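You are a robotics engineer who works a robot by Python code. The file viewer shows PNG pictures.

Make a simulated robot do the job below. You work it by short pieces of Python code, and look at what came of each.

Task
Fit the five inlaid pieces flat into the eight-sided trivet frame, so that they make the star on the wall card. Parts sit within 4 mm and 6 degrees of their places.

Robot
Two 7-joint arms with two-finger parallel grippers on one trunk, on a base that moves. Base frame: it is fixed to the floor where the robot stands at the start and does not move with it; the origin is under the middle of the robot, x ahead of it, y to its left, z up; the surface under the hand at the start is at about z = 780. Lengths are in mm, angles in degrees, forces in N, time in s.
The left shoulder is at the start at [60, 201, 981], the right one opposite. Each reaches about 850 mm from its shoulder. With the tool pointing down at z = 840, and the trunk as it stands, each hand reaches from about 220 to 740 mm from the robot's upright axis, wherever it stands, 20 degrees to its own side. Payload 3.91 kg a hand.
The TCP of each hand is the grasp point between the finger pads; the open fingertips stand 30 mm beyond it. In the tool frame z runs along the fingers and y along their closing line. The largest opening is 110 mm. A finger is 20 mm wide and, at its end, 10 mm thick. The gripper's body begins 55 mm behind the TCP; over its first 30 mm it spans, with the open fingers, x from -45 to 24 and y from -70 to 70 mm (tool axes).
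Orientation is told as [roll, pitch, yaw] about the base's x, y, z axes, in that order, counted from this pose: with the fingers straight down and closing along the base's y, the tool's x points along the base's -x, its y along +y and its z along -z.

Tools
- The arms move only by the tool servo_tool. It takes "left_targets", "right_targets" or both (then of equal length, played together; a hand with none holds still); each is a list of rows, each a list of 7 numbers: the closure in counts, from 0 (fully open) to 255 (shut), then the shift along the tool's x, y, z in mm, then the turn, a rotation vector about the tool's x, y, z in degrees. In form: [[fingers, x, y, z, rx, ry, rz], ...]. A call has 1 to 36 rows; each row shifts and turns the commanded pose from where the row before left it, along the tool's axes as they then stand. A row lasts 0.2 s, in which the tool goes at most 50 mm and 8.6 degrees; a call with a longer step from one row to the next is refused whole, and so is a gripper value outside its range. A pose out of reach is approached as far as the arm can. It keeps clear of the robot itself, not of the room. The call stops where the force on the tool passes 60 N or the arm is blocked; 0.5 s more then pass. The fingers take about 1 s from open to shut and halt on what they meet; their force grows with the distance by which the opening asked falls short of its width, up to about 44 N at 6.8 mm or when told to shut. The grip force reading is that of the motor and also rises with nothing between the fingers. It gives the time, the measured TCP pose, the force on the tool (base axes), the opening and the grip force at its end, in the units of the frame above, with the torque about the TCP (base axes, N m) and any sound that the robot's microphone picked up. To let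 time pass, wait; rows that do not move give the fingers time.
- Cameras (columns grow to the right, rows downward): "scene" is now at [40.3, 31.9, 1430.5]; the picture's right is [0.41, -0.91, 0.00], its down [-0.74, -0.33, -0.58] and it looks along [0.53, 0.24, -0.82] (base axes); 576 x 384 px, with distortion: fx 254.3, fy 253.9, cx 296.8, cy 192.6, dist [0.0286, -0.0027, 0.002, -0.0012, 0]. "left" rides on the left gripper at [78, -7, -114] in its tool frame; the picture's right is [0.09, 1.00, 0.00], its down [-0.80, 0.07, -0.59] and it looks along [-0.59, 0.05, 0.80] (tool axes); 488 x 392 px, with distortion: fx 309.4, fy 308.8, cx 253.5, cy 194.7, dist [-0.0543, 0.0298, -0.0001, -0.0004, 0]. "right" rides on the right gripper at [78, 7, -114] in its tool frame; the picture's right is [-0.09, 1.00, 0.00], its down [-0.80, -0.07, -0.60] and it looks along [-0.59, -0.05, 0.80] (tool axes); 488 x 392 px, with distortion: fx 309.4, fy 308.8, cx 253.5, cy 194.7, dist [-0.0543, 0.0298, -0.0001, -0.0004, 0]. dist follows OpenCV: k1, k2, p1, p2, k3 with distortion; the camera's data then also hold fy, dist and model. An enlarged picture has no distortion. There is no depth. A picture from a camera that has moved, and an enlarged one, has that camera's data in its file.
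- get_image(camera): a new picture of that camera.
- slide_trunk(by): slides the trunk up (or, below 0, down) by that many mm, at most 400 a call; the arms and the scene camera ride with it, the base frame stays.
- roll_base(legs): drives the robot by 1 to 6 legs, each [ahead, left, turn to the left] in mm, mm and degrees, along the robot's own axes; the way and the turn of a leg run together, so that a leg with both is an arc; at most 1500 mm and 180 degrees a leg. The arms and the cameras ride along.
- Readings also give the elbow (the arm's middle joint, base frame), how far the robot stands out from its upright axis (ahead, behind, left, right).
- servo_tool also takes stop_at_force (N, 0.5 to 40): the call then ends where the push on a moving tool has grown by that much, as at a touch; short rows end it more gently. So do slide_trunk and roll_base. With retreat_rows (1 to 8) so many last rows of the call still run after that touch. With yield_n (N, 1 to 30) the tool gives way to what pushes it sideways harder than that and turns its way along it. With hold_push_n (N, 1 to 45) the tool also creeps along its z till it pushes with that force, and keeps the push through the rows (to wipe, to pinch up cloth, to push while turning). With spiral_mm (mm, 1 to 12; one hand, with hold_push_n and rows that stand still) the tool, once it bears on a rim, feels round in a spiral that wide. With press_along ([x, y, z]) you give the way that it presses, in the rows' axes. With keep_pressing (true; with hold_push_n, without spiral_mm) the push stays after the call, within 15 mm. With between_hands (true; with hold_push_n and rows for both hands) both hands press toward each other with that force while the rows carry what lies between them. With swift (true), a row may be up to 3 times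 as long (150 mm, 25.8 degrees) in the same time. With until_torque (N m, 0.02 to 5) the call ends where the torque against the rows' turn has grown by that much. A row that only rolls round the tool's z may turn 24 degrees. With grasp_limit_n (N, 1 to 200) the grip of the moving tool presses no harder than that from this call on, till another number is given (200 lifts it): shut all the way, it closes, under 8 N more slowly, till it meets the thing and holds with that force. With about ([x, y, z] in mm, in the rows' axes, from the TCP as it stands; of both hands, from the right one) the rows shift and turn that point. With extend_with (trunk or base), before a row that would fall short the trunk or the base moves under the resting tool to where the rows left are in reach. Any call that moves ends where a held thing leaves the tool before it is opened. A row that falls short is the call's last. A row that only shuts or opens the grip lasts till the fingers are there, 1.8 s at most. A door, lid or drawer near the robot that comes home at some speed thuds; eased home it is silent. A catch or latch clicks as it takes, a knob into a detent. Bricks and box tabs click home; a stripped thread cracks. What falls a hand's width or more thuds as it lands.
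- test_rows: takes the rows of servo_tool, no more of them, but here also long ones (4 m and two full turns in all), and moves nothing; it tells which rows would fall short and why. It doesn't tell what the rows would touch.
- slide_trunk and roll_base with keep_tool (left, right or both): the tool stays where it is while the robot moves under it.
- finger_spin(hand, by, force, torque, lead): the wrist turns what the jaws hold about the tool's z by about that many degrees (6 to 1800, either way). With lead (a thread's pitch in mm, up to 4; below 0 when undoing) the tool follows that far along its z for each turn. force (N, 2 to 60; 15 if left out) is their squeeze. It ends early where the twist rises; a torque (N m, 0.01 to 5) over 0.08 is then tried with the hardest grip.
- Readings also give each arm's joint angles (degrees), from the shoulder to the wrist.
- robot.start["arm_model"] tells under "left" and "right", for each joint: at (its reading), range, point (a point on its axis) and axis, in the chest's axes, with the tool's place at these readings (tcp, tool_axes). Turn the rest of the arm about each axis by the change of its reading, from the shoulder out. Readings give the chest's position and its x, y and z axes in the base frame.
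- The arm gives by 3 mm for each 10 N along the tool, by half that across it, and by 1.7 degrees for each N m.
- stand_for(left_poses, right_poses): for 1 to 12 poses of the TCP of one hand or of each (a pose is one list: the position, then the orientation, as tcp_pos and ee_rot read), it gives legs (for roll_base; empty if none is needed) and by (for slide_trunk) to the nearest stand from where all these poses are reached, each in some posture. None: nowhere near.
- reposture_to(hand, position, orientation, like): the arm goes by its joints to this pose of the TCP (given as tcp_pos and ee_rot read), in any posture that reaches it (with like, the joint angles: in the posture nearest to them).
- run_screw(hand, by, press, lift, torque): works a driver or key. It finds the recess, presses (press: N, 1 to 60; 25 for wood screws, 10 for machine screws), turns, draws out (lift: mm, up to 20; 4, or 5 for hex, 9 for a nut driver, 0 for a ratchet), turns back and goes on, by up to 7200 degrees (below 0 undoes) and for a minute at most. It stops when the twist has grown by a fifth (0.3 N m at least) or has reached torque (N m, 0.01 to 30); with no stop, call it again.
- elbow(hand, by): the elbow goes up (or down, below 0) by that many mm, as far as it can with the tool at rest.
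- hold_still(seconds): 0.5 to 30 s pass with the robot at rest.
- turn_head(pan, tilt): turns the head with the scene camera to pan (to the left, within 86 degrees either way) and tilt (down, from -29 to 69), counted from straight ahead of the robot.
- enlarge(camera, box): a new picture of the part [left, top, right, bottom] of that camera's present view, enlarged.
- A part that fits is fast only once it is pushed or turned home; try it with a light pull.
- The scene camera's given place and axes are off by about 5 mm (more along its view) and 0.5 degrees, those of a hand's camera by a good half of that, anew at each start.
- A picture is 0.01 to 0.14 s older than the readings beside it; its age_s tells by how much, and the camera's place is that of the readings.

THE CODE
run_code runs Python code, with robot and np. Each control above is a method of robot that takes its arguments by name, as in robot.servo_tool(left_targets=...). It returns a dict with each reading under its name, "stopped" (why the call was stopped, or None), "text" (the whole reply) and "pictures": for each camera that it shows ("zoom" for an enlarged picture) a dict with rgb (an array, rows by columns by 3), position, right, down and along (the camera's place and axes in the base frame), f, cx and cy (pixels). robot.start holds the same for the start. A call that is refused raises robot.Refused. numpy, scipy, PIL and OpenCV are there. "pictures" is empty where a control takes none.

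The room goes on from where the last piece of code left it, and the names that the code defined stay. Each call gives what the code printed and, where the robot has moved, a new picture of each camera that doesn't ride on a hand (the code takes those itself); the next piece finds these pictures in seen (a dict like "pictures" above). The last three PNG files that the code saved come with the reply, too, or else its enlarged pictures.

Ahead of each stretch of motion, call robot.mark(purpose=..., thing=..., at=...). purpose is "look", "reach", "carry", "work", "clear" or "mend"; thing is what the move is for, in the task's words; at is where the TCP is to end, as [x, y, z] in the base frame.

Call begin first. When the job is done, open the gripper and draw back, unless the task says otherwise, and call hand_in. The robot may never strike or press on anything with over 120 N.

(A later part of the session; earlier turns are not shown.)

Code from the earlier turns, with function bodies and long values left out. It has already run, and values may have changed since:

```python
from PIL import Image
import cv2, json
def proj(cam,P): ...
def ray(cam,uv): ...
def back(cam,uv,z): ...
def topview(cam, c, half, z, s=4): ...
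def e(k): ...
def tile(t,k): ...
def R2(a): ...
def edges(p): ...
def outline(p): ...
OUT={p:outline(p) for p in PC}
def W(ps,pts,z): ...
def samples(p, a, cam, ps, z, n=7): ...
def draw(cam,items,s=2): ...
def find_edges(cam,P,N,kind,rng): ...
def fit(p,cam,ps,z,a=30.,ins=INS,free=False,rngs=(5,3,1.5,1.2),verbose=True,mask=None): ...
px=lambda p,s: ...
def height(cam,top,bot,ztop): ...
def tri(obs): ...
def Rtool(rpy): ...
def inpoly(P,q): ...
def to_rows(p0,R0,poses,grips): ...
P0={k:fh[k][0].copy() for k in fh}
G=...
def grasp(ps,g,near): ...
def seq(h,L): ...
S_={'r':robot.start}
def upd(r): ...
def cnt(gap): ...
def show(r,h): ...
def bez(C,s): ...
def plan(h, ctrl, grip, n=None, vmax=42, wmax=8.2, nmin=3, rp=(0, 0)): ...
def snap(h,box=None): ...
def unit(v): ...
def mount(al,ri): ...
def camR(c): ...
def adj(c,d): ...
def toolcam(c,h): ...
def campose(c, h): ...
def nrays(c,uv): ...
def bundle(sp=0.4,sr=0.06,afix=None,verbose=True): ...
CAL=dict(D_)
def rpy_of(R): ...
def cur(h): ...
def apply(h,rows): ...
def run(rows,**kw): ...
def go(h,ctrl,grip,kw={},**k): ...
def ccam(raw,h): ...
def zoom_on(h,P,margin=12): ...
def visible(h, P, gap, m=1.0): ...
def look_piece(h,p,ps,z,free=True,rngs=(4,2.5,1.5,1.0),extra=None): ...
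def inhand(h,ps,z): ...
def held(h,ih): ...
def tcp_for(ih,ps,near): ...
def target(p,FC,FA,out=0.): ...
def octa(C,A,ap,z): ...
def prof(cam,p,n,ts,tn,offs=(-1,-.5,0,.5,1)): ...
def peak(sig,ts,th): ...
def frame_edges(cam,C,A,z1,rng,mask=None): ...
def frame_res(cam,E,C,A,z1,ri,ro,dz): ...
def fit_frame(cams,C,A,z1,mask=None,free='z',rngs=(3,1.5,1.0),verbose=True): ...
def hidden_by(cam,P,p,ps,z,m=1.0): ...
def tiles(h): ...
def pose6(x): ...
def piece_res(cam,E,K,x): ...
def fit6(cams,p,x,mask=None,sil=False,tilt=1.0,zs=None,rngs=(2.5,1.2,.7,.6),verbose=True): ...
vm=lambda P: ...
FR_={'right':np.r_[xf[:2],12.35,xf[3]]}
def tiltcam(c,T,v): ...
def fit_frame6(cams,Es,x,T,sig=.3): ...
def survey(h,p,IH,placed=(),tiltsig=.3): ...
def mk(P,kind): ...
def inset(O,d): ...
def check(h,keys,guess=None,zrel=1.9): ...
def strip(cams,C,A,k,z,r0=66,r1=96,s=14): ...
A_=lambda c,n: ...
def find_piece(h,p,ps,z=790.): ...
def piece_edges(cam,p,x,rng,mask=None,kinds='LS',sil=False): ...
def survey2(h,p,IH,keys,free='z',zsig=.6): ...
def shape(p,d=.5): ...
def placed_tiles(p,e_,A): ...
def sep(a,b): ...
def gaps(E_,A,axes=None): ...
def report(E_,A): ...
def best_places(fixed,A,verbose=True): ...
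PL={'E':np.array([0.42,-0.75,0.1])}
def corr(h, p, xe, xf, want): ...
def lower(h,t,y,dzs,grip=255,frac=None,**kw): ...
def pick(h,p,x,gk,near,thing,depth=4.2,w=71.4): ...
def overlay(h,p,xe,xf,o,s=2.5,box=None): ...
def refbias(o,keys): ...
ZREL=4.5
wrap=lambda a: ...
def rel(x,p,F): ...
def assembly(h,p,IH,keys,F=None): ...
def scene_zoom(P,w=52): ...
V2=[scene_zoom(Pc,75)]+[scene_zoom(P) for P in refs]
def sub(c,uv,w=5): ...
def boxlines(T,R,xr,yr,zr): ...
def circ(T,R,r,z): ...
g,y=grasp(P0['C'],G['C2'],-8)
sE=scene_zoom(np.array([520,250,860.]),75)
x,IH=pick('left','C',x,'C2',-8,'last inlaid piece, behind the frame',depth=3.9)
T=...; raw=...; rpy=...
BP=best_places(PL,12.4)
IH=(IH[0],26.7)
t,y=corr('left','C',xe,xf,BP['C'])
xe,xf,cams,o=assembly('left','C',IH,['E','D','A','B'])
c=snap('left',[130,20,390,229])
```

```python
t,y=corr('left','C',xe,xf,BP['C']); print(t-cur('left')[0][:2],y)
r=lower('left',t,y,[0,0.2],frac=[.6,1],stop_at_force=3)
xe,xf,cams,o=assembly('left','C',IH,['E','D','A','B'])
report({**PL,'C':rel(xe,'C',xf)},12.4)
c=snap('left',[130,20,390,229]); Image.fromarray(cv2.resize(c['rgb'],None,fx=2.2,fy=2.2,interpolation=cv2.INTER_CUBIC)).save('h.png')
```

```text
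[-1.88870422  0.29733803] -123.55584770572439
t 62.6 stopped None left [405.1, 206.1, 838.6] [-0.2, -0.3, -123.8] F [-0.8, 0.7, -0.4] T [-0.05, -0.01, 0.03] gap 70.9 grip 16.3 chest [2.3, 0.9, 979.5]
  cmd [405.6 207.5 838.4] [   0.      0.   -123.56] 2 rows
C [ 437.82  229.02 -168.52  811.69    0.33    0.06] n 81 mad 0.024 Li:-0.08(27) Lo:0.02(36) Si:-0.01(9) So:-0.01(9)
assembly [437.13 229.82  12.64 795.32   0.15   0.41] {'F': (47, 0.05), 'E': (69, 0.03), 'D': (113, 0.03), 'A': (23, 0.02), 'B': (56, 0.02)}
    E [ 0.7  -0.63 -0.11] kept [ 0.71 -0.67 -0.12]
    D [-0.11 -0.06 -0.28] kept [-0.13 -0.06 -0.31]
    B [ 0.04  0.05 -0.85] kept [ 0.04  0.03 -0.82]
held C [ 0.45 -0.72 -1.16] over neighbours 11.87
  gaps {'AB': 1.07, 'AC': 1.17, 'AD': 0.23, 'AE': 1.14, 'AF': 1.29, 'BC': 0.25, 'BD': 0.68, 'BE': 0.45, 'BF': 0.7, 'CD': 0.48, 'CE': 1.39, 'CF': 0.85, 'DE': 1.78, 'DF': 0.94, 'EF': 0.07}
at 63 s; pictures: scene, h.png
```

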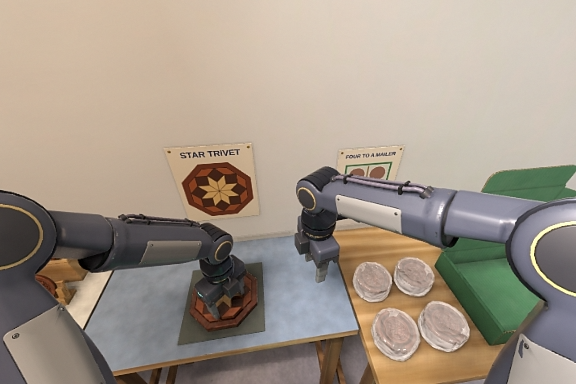

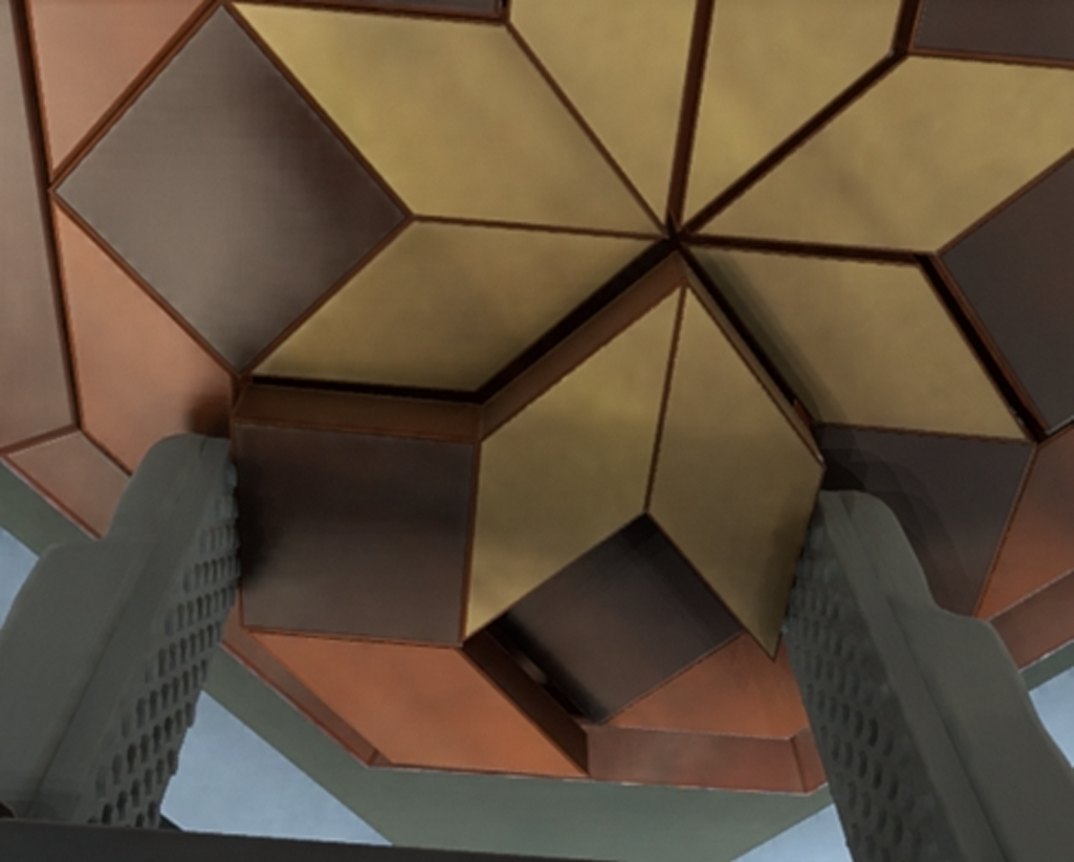

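```python
t,y=corr('left','C',xe,xf,BP['C']); T,rpy=cur('left'); y=rpy[2]+(y-rpy[2])*.5; print(t-T[:2],y)
r=lower('left',t,y,[.8,2.0,3.3,4.5,5.4],stop_at_force=3.5)
xe,xf,cams,o=assembly('left','C',IH,['E','D','A','B'])
report({**PL,'C':rel(xe,'C',xf)},12.4)
c=snap('left',[130,20,390,229]); Image.fromarray(cv2.resize(c['rgb'],None,fx=2.2,fy=2.2,interpolation=cv2.INTER_CUBIC)).save('h.png')
```

```text
[-0.40298506  0.19336677] -123.32989495898936
t 63.8 stopped None left [405.0, 207.3, 833.4] [0.1, -0.1, -123.2] F [0.3, -0.1, -0.6] T [-0.01, 0.0, 0.04] gap 70.9 grip 16.0 chest [2.4, 0.9, 979.5]
  cmd [405.2 207.7 833. ] [   0.      0.   -123.33] 5 rows
C [ 437.33  229.34 -168.29  806.28    0.31    0.07] n 81 mad 0.027 Li:-0.08(27) Lo:0.02(36) Si:-0.01(9) So:-0.01(9)
assembly [437.47 229.87  12.44 795.38   0.18   0.46] {'F': (48, 0.04), 'E': (69, 0.17), 'D': (96, 0.04), 'A': (23, 0.08), 'B': (74, 0.4)}
    E [ 0.83 -0.6   0.03] kept [ 0.71 -0.67 -0.12]
    D [-0.21 -0.16 -0.5 ] kept [-0.13 -0.06 -0.31]
    B [-0.6  -0.09 -0.73] kept [ 0.04  0.03 -0.82]
held C [-0.41 -0.42 -0.73] over neighbours 6.41
  gaps {'AB': 1.07, 'AC': 0.83, 'AD': 0.23, 'AE': 1.14, 'AF': 1.29, 'BC': 0.5, 'BD': 0.68, 'BE': 0.45, 'BF': 0.7, 'CD': 0.59, 'CE': 2.27, 'CF': 0.31, 'DE': 1.78, 'DF': 0.94, 'EF': 0.07}
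at 64 s; pictures: scene, h.png
```

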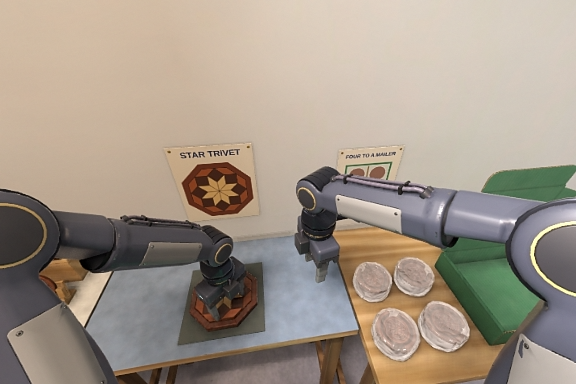

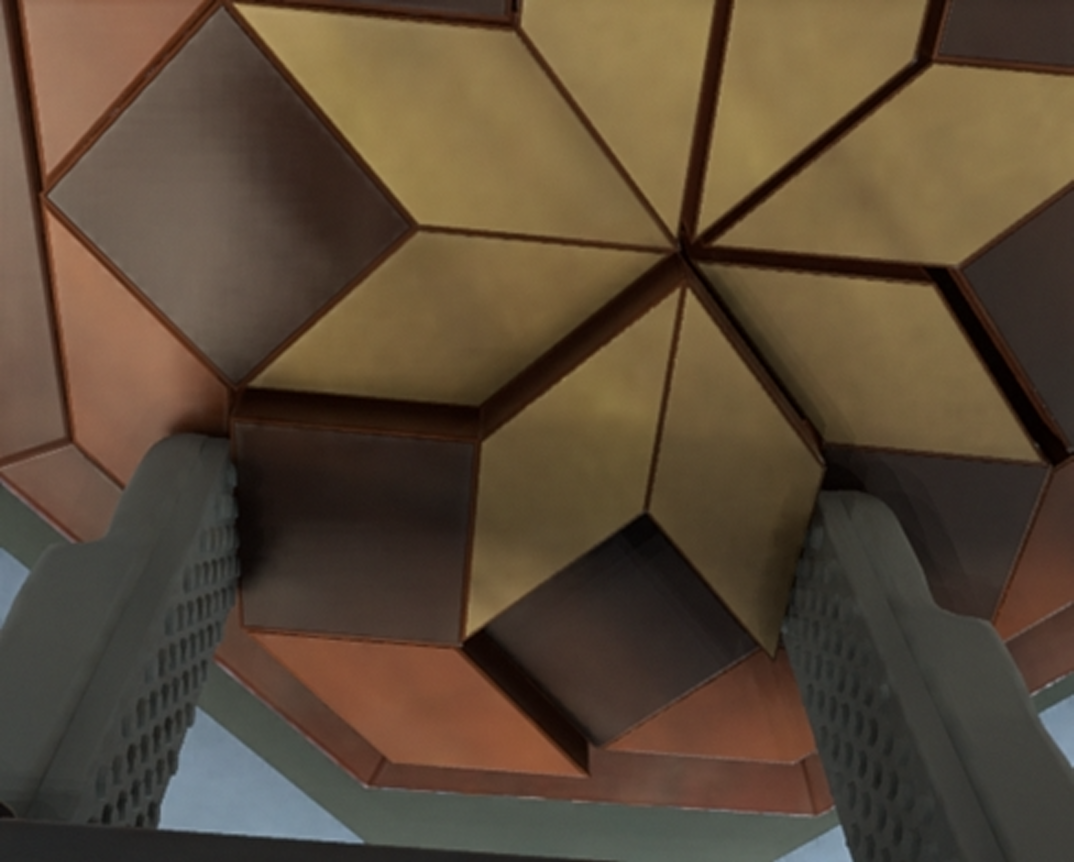

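```python
for q in o: PL[q]=o[q][0]
robot.mark(purpose='clear',thing='last inlaid piece in the trivet frame',at=list(cur('left')[0]))
r=run({'left':[[cnt(80),0,0,0,0,0,0],[cnt(80),0,0,0,0,0,0]]})
PL['C']=rel(xe,'C',xf)
_,xf,cams,o=assembly('left',None,None,['E','D','A','B'])
for q in 'CBD':
    xb,_=fit6(cams,q,np.r_[target(q,xf[:2],xf[2])+PL[q],xf[3]+ZREL,0,0],lambda P:visible('left',P,80,.5),tilt=2,zs=3)
    print(q,rel(xb,q,xf).round(2),'over neighbours',round(xb[3]-xf[3]-ZREL,2))
c=snap('left',[110,0,410,240]); Image.fromarray(cv2.resize(c['rgb'],None,fx=2.4,fy=2.4,interpolation=cv2.INTER_CUBIC)).save('h.png')
```

```text
t 64.8 stopped None left [404.9, 207.6, 833.9] [0.1, -0.1, -123.2] F [-1.2, 0.3, 0.0] T [-0.02, 0.03, 0.02] gap 79.6 grip 0.0 chest [2.3, 0.9, 979.5]
  cmd [405.2 207.7 833. ] [   0.      0.   -123.33] 2 rows
assembly [437.75 229.54  12.26 795.     0.13   0.22] {'F': (49, 0.04), 'E': (69, 0.03), 'D': (114, 0.04), 'A': (23, 0.06), 'B': (110, 0.05)}
    E [ 0.81 -0.59  0.01] kept [ 0.83 -0.6   0.03]
    D [-0.26 -0.15 -0.54] kept [-0.21 -0.16 -0.5 ]
    B [-0.52 -0.12 -0.83] kept [-0.6  -0.09 -0.73]
C [437.16 229.36 191.76 799.37  -0.04  -0.03] n 129 mad 0.02 Li:-0.07(39) Lo:0.00(63) Si:0.01(9) So:-0.01(18)
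C [-0.59 -0.18 -0.5 ] over neighbours -0.13
B [437.27 229.4  236.38 799.49  -0.27   0.13] n 110 mad 0.03 Li:-0.03(18) Lo:-0.02(43) Si:0.00(16) So:-0.04(33)
B [-0.48 -0.14 -0.88] over neighbours -0.01
D [437.47 229.33 146.64 799.48   0.25  -0.28] n 114 mad 0.017 Li:-0.07(55) Lo:0.00(49) Si:-0.00(10)
D [-0.28 -0.21 -0.62] over neighbours -0.01
at 65 s; pictures: scene, h.png
```

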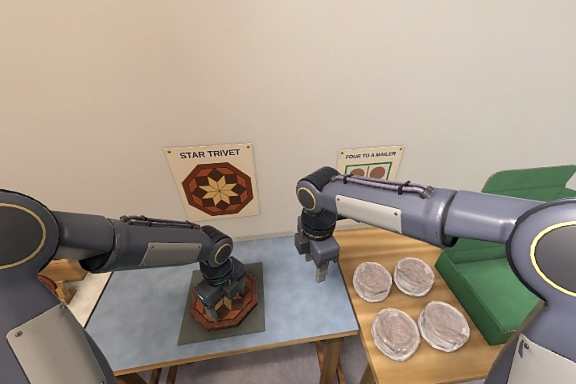

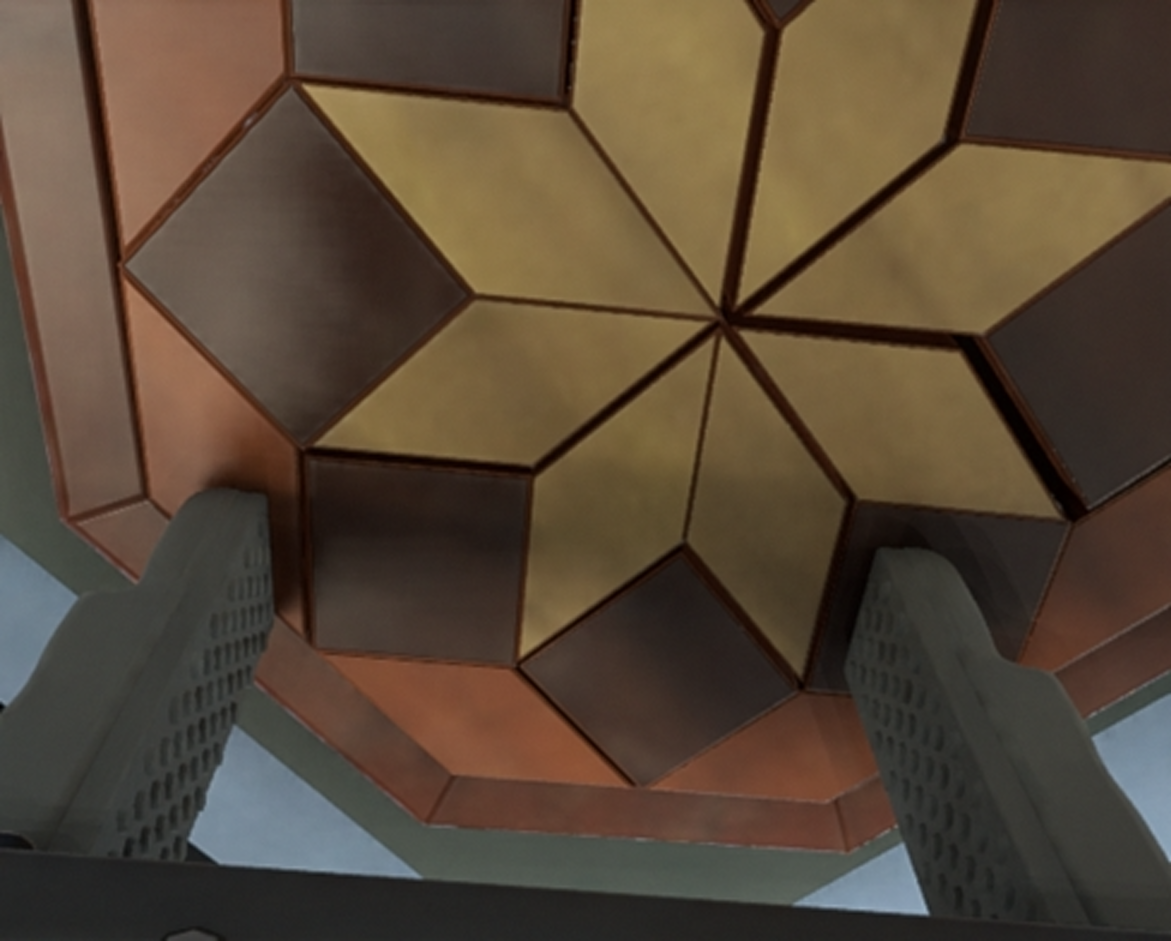

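```python
PL['C']=np.array([-0.59,-0.18,-0.5])
T,rpy=cur('left')
robot.mark(purpose='clear',thing='finished star trivet',at=[375,420,975])
r=go('left',[[T[0],T[1],T[2]+50,rpy[2]],[T[0],T[1],T[2]+120,rpy[2]],[375,420,975,-85]],lambda u:cnt(80) if u<.3 else 0.,vmax=36)
sF=scene_zoom(np.array([438,230,798.]),50); c=adj(sF,CAL['scene'])
Fs=np.array([438.8,229.6,12.3]); xs_={}
x0=fit6([c],'D',np.r_[target('D',Fs[:2],Fs[2])+PL['D'],800.3,0,0],tilt=.01,zs=.02,rngs=(4,2.1,1.2,.8),verbose=False)[0]
Fs=Fs+rel(x0,'D',Fs)-PL['D']
for q in 'EDABC':
    xs_[q]=fit6([c],q,np.r_[target(q,Fs[:2],Fs[2])+PL[q],800.3,0,0],tilt=.01,zs=.02,rngs=(2.1,1.2,.8,.7),verbose=False)[0]; print(q,rel(xs_[q],q,Fs).round(2))
print(Fs)
Image.fromarray(cv2.resize(sF['rgb'],None,fx=2.4,fy=2.4,interpolation=cv2.INTER_CUBIC)).save('h.png')
Image.fromarray(np.hstack([topview(c,Fs[:2],100,800.3,3),cv2.resize(V2[0]['rgb'][:,60:460],(625,600))])).save('h2.png')
```

```text
t 67.6 stopped None left [374.2, 419.3, 976.4] [-0.3, -0.1, -85.1] F [1.2, -0.1, 0.8] T [-0.01, 0.01, 0.04] gap 109.6 grip 0.0 chest [2.0, 1.2, 979.5]
  cmd [375. 420. 975.] [  0.   0. -85.] 12 rows
E [ 1.07 -0.72  0.13]
D [-0.21 -0.16 -0.51]
A [ 0.07 -0.53 -0.18]
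B [-0.44 -0.32 -0.66]
C [-0.7  -0.18 -0.29]
[438.38960873 229.19886486  12.34249226]
at 68 s; pictures: scene, h.png, h2.png
```

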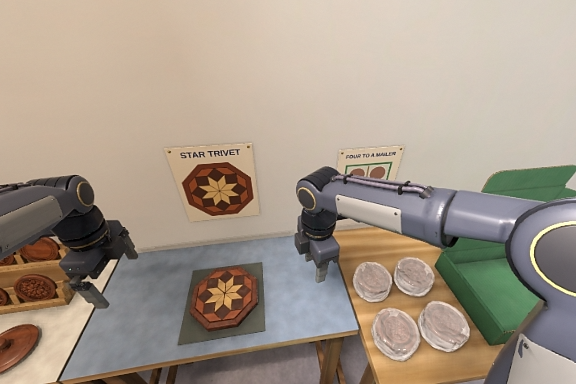

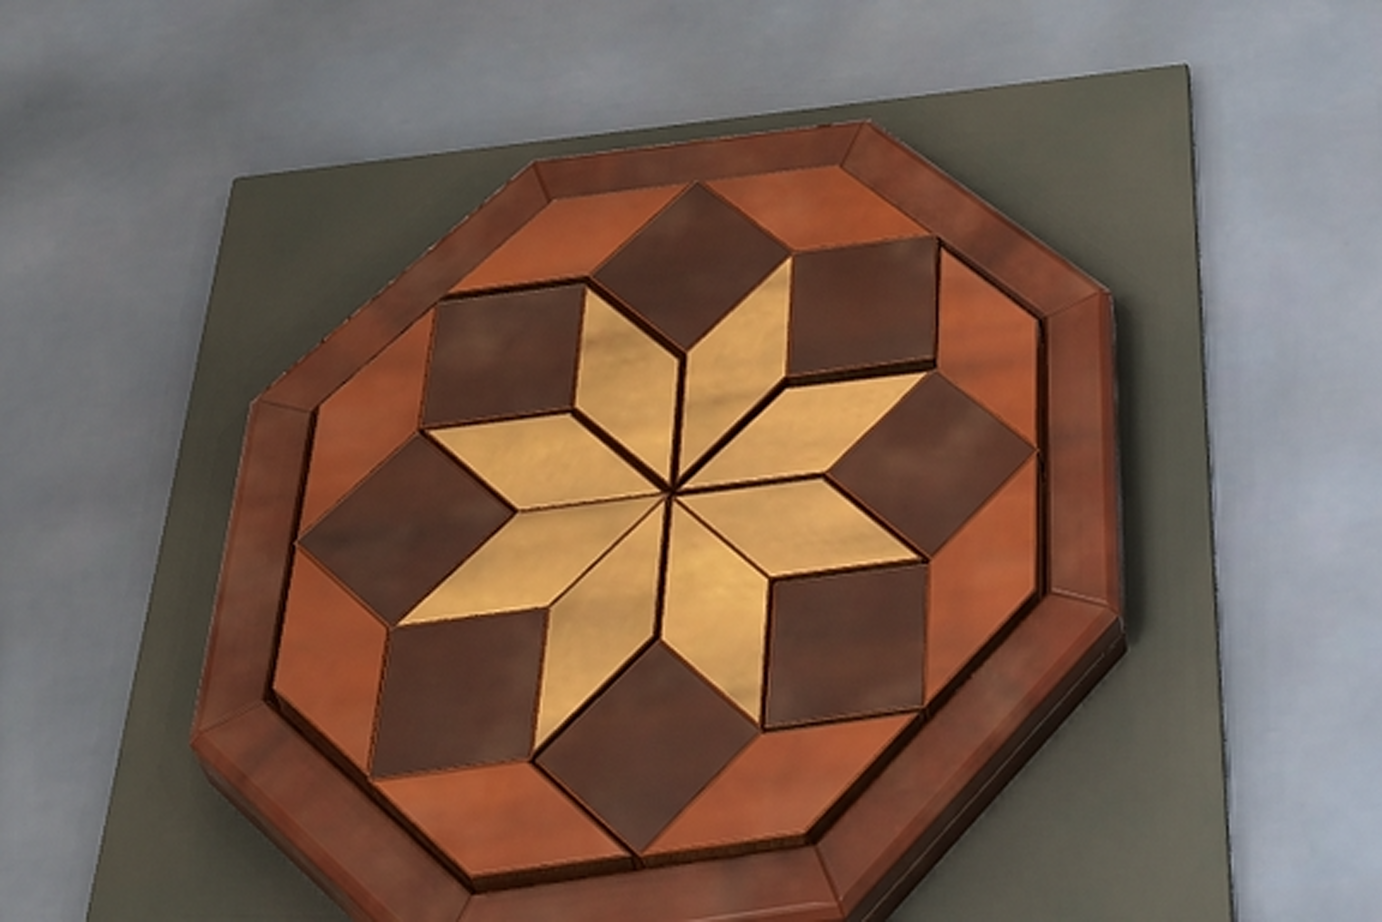

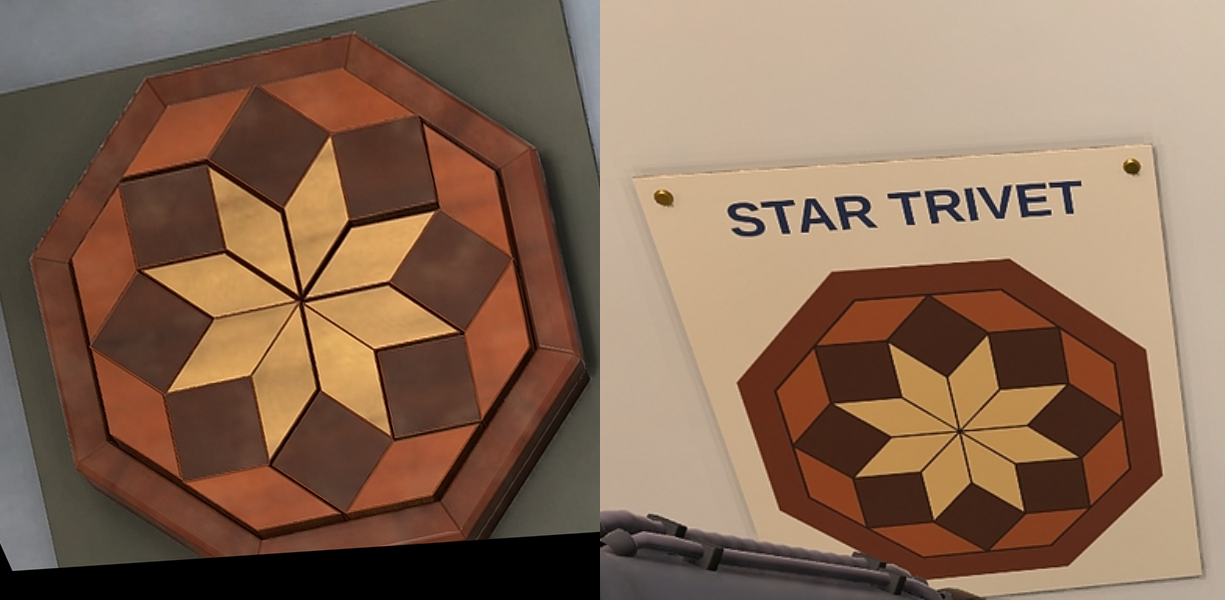

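Request:
hand_in()

```text
Handed in.
```

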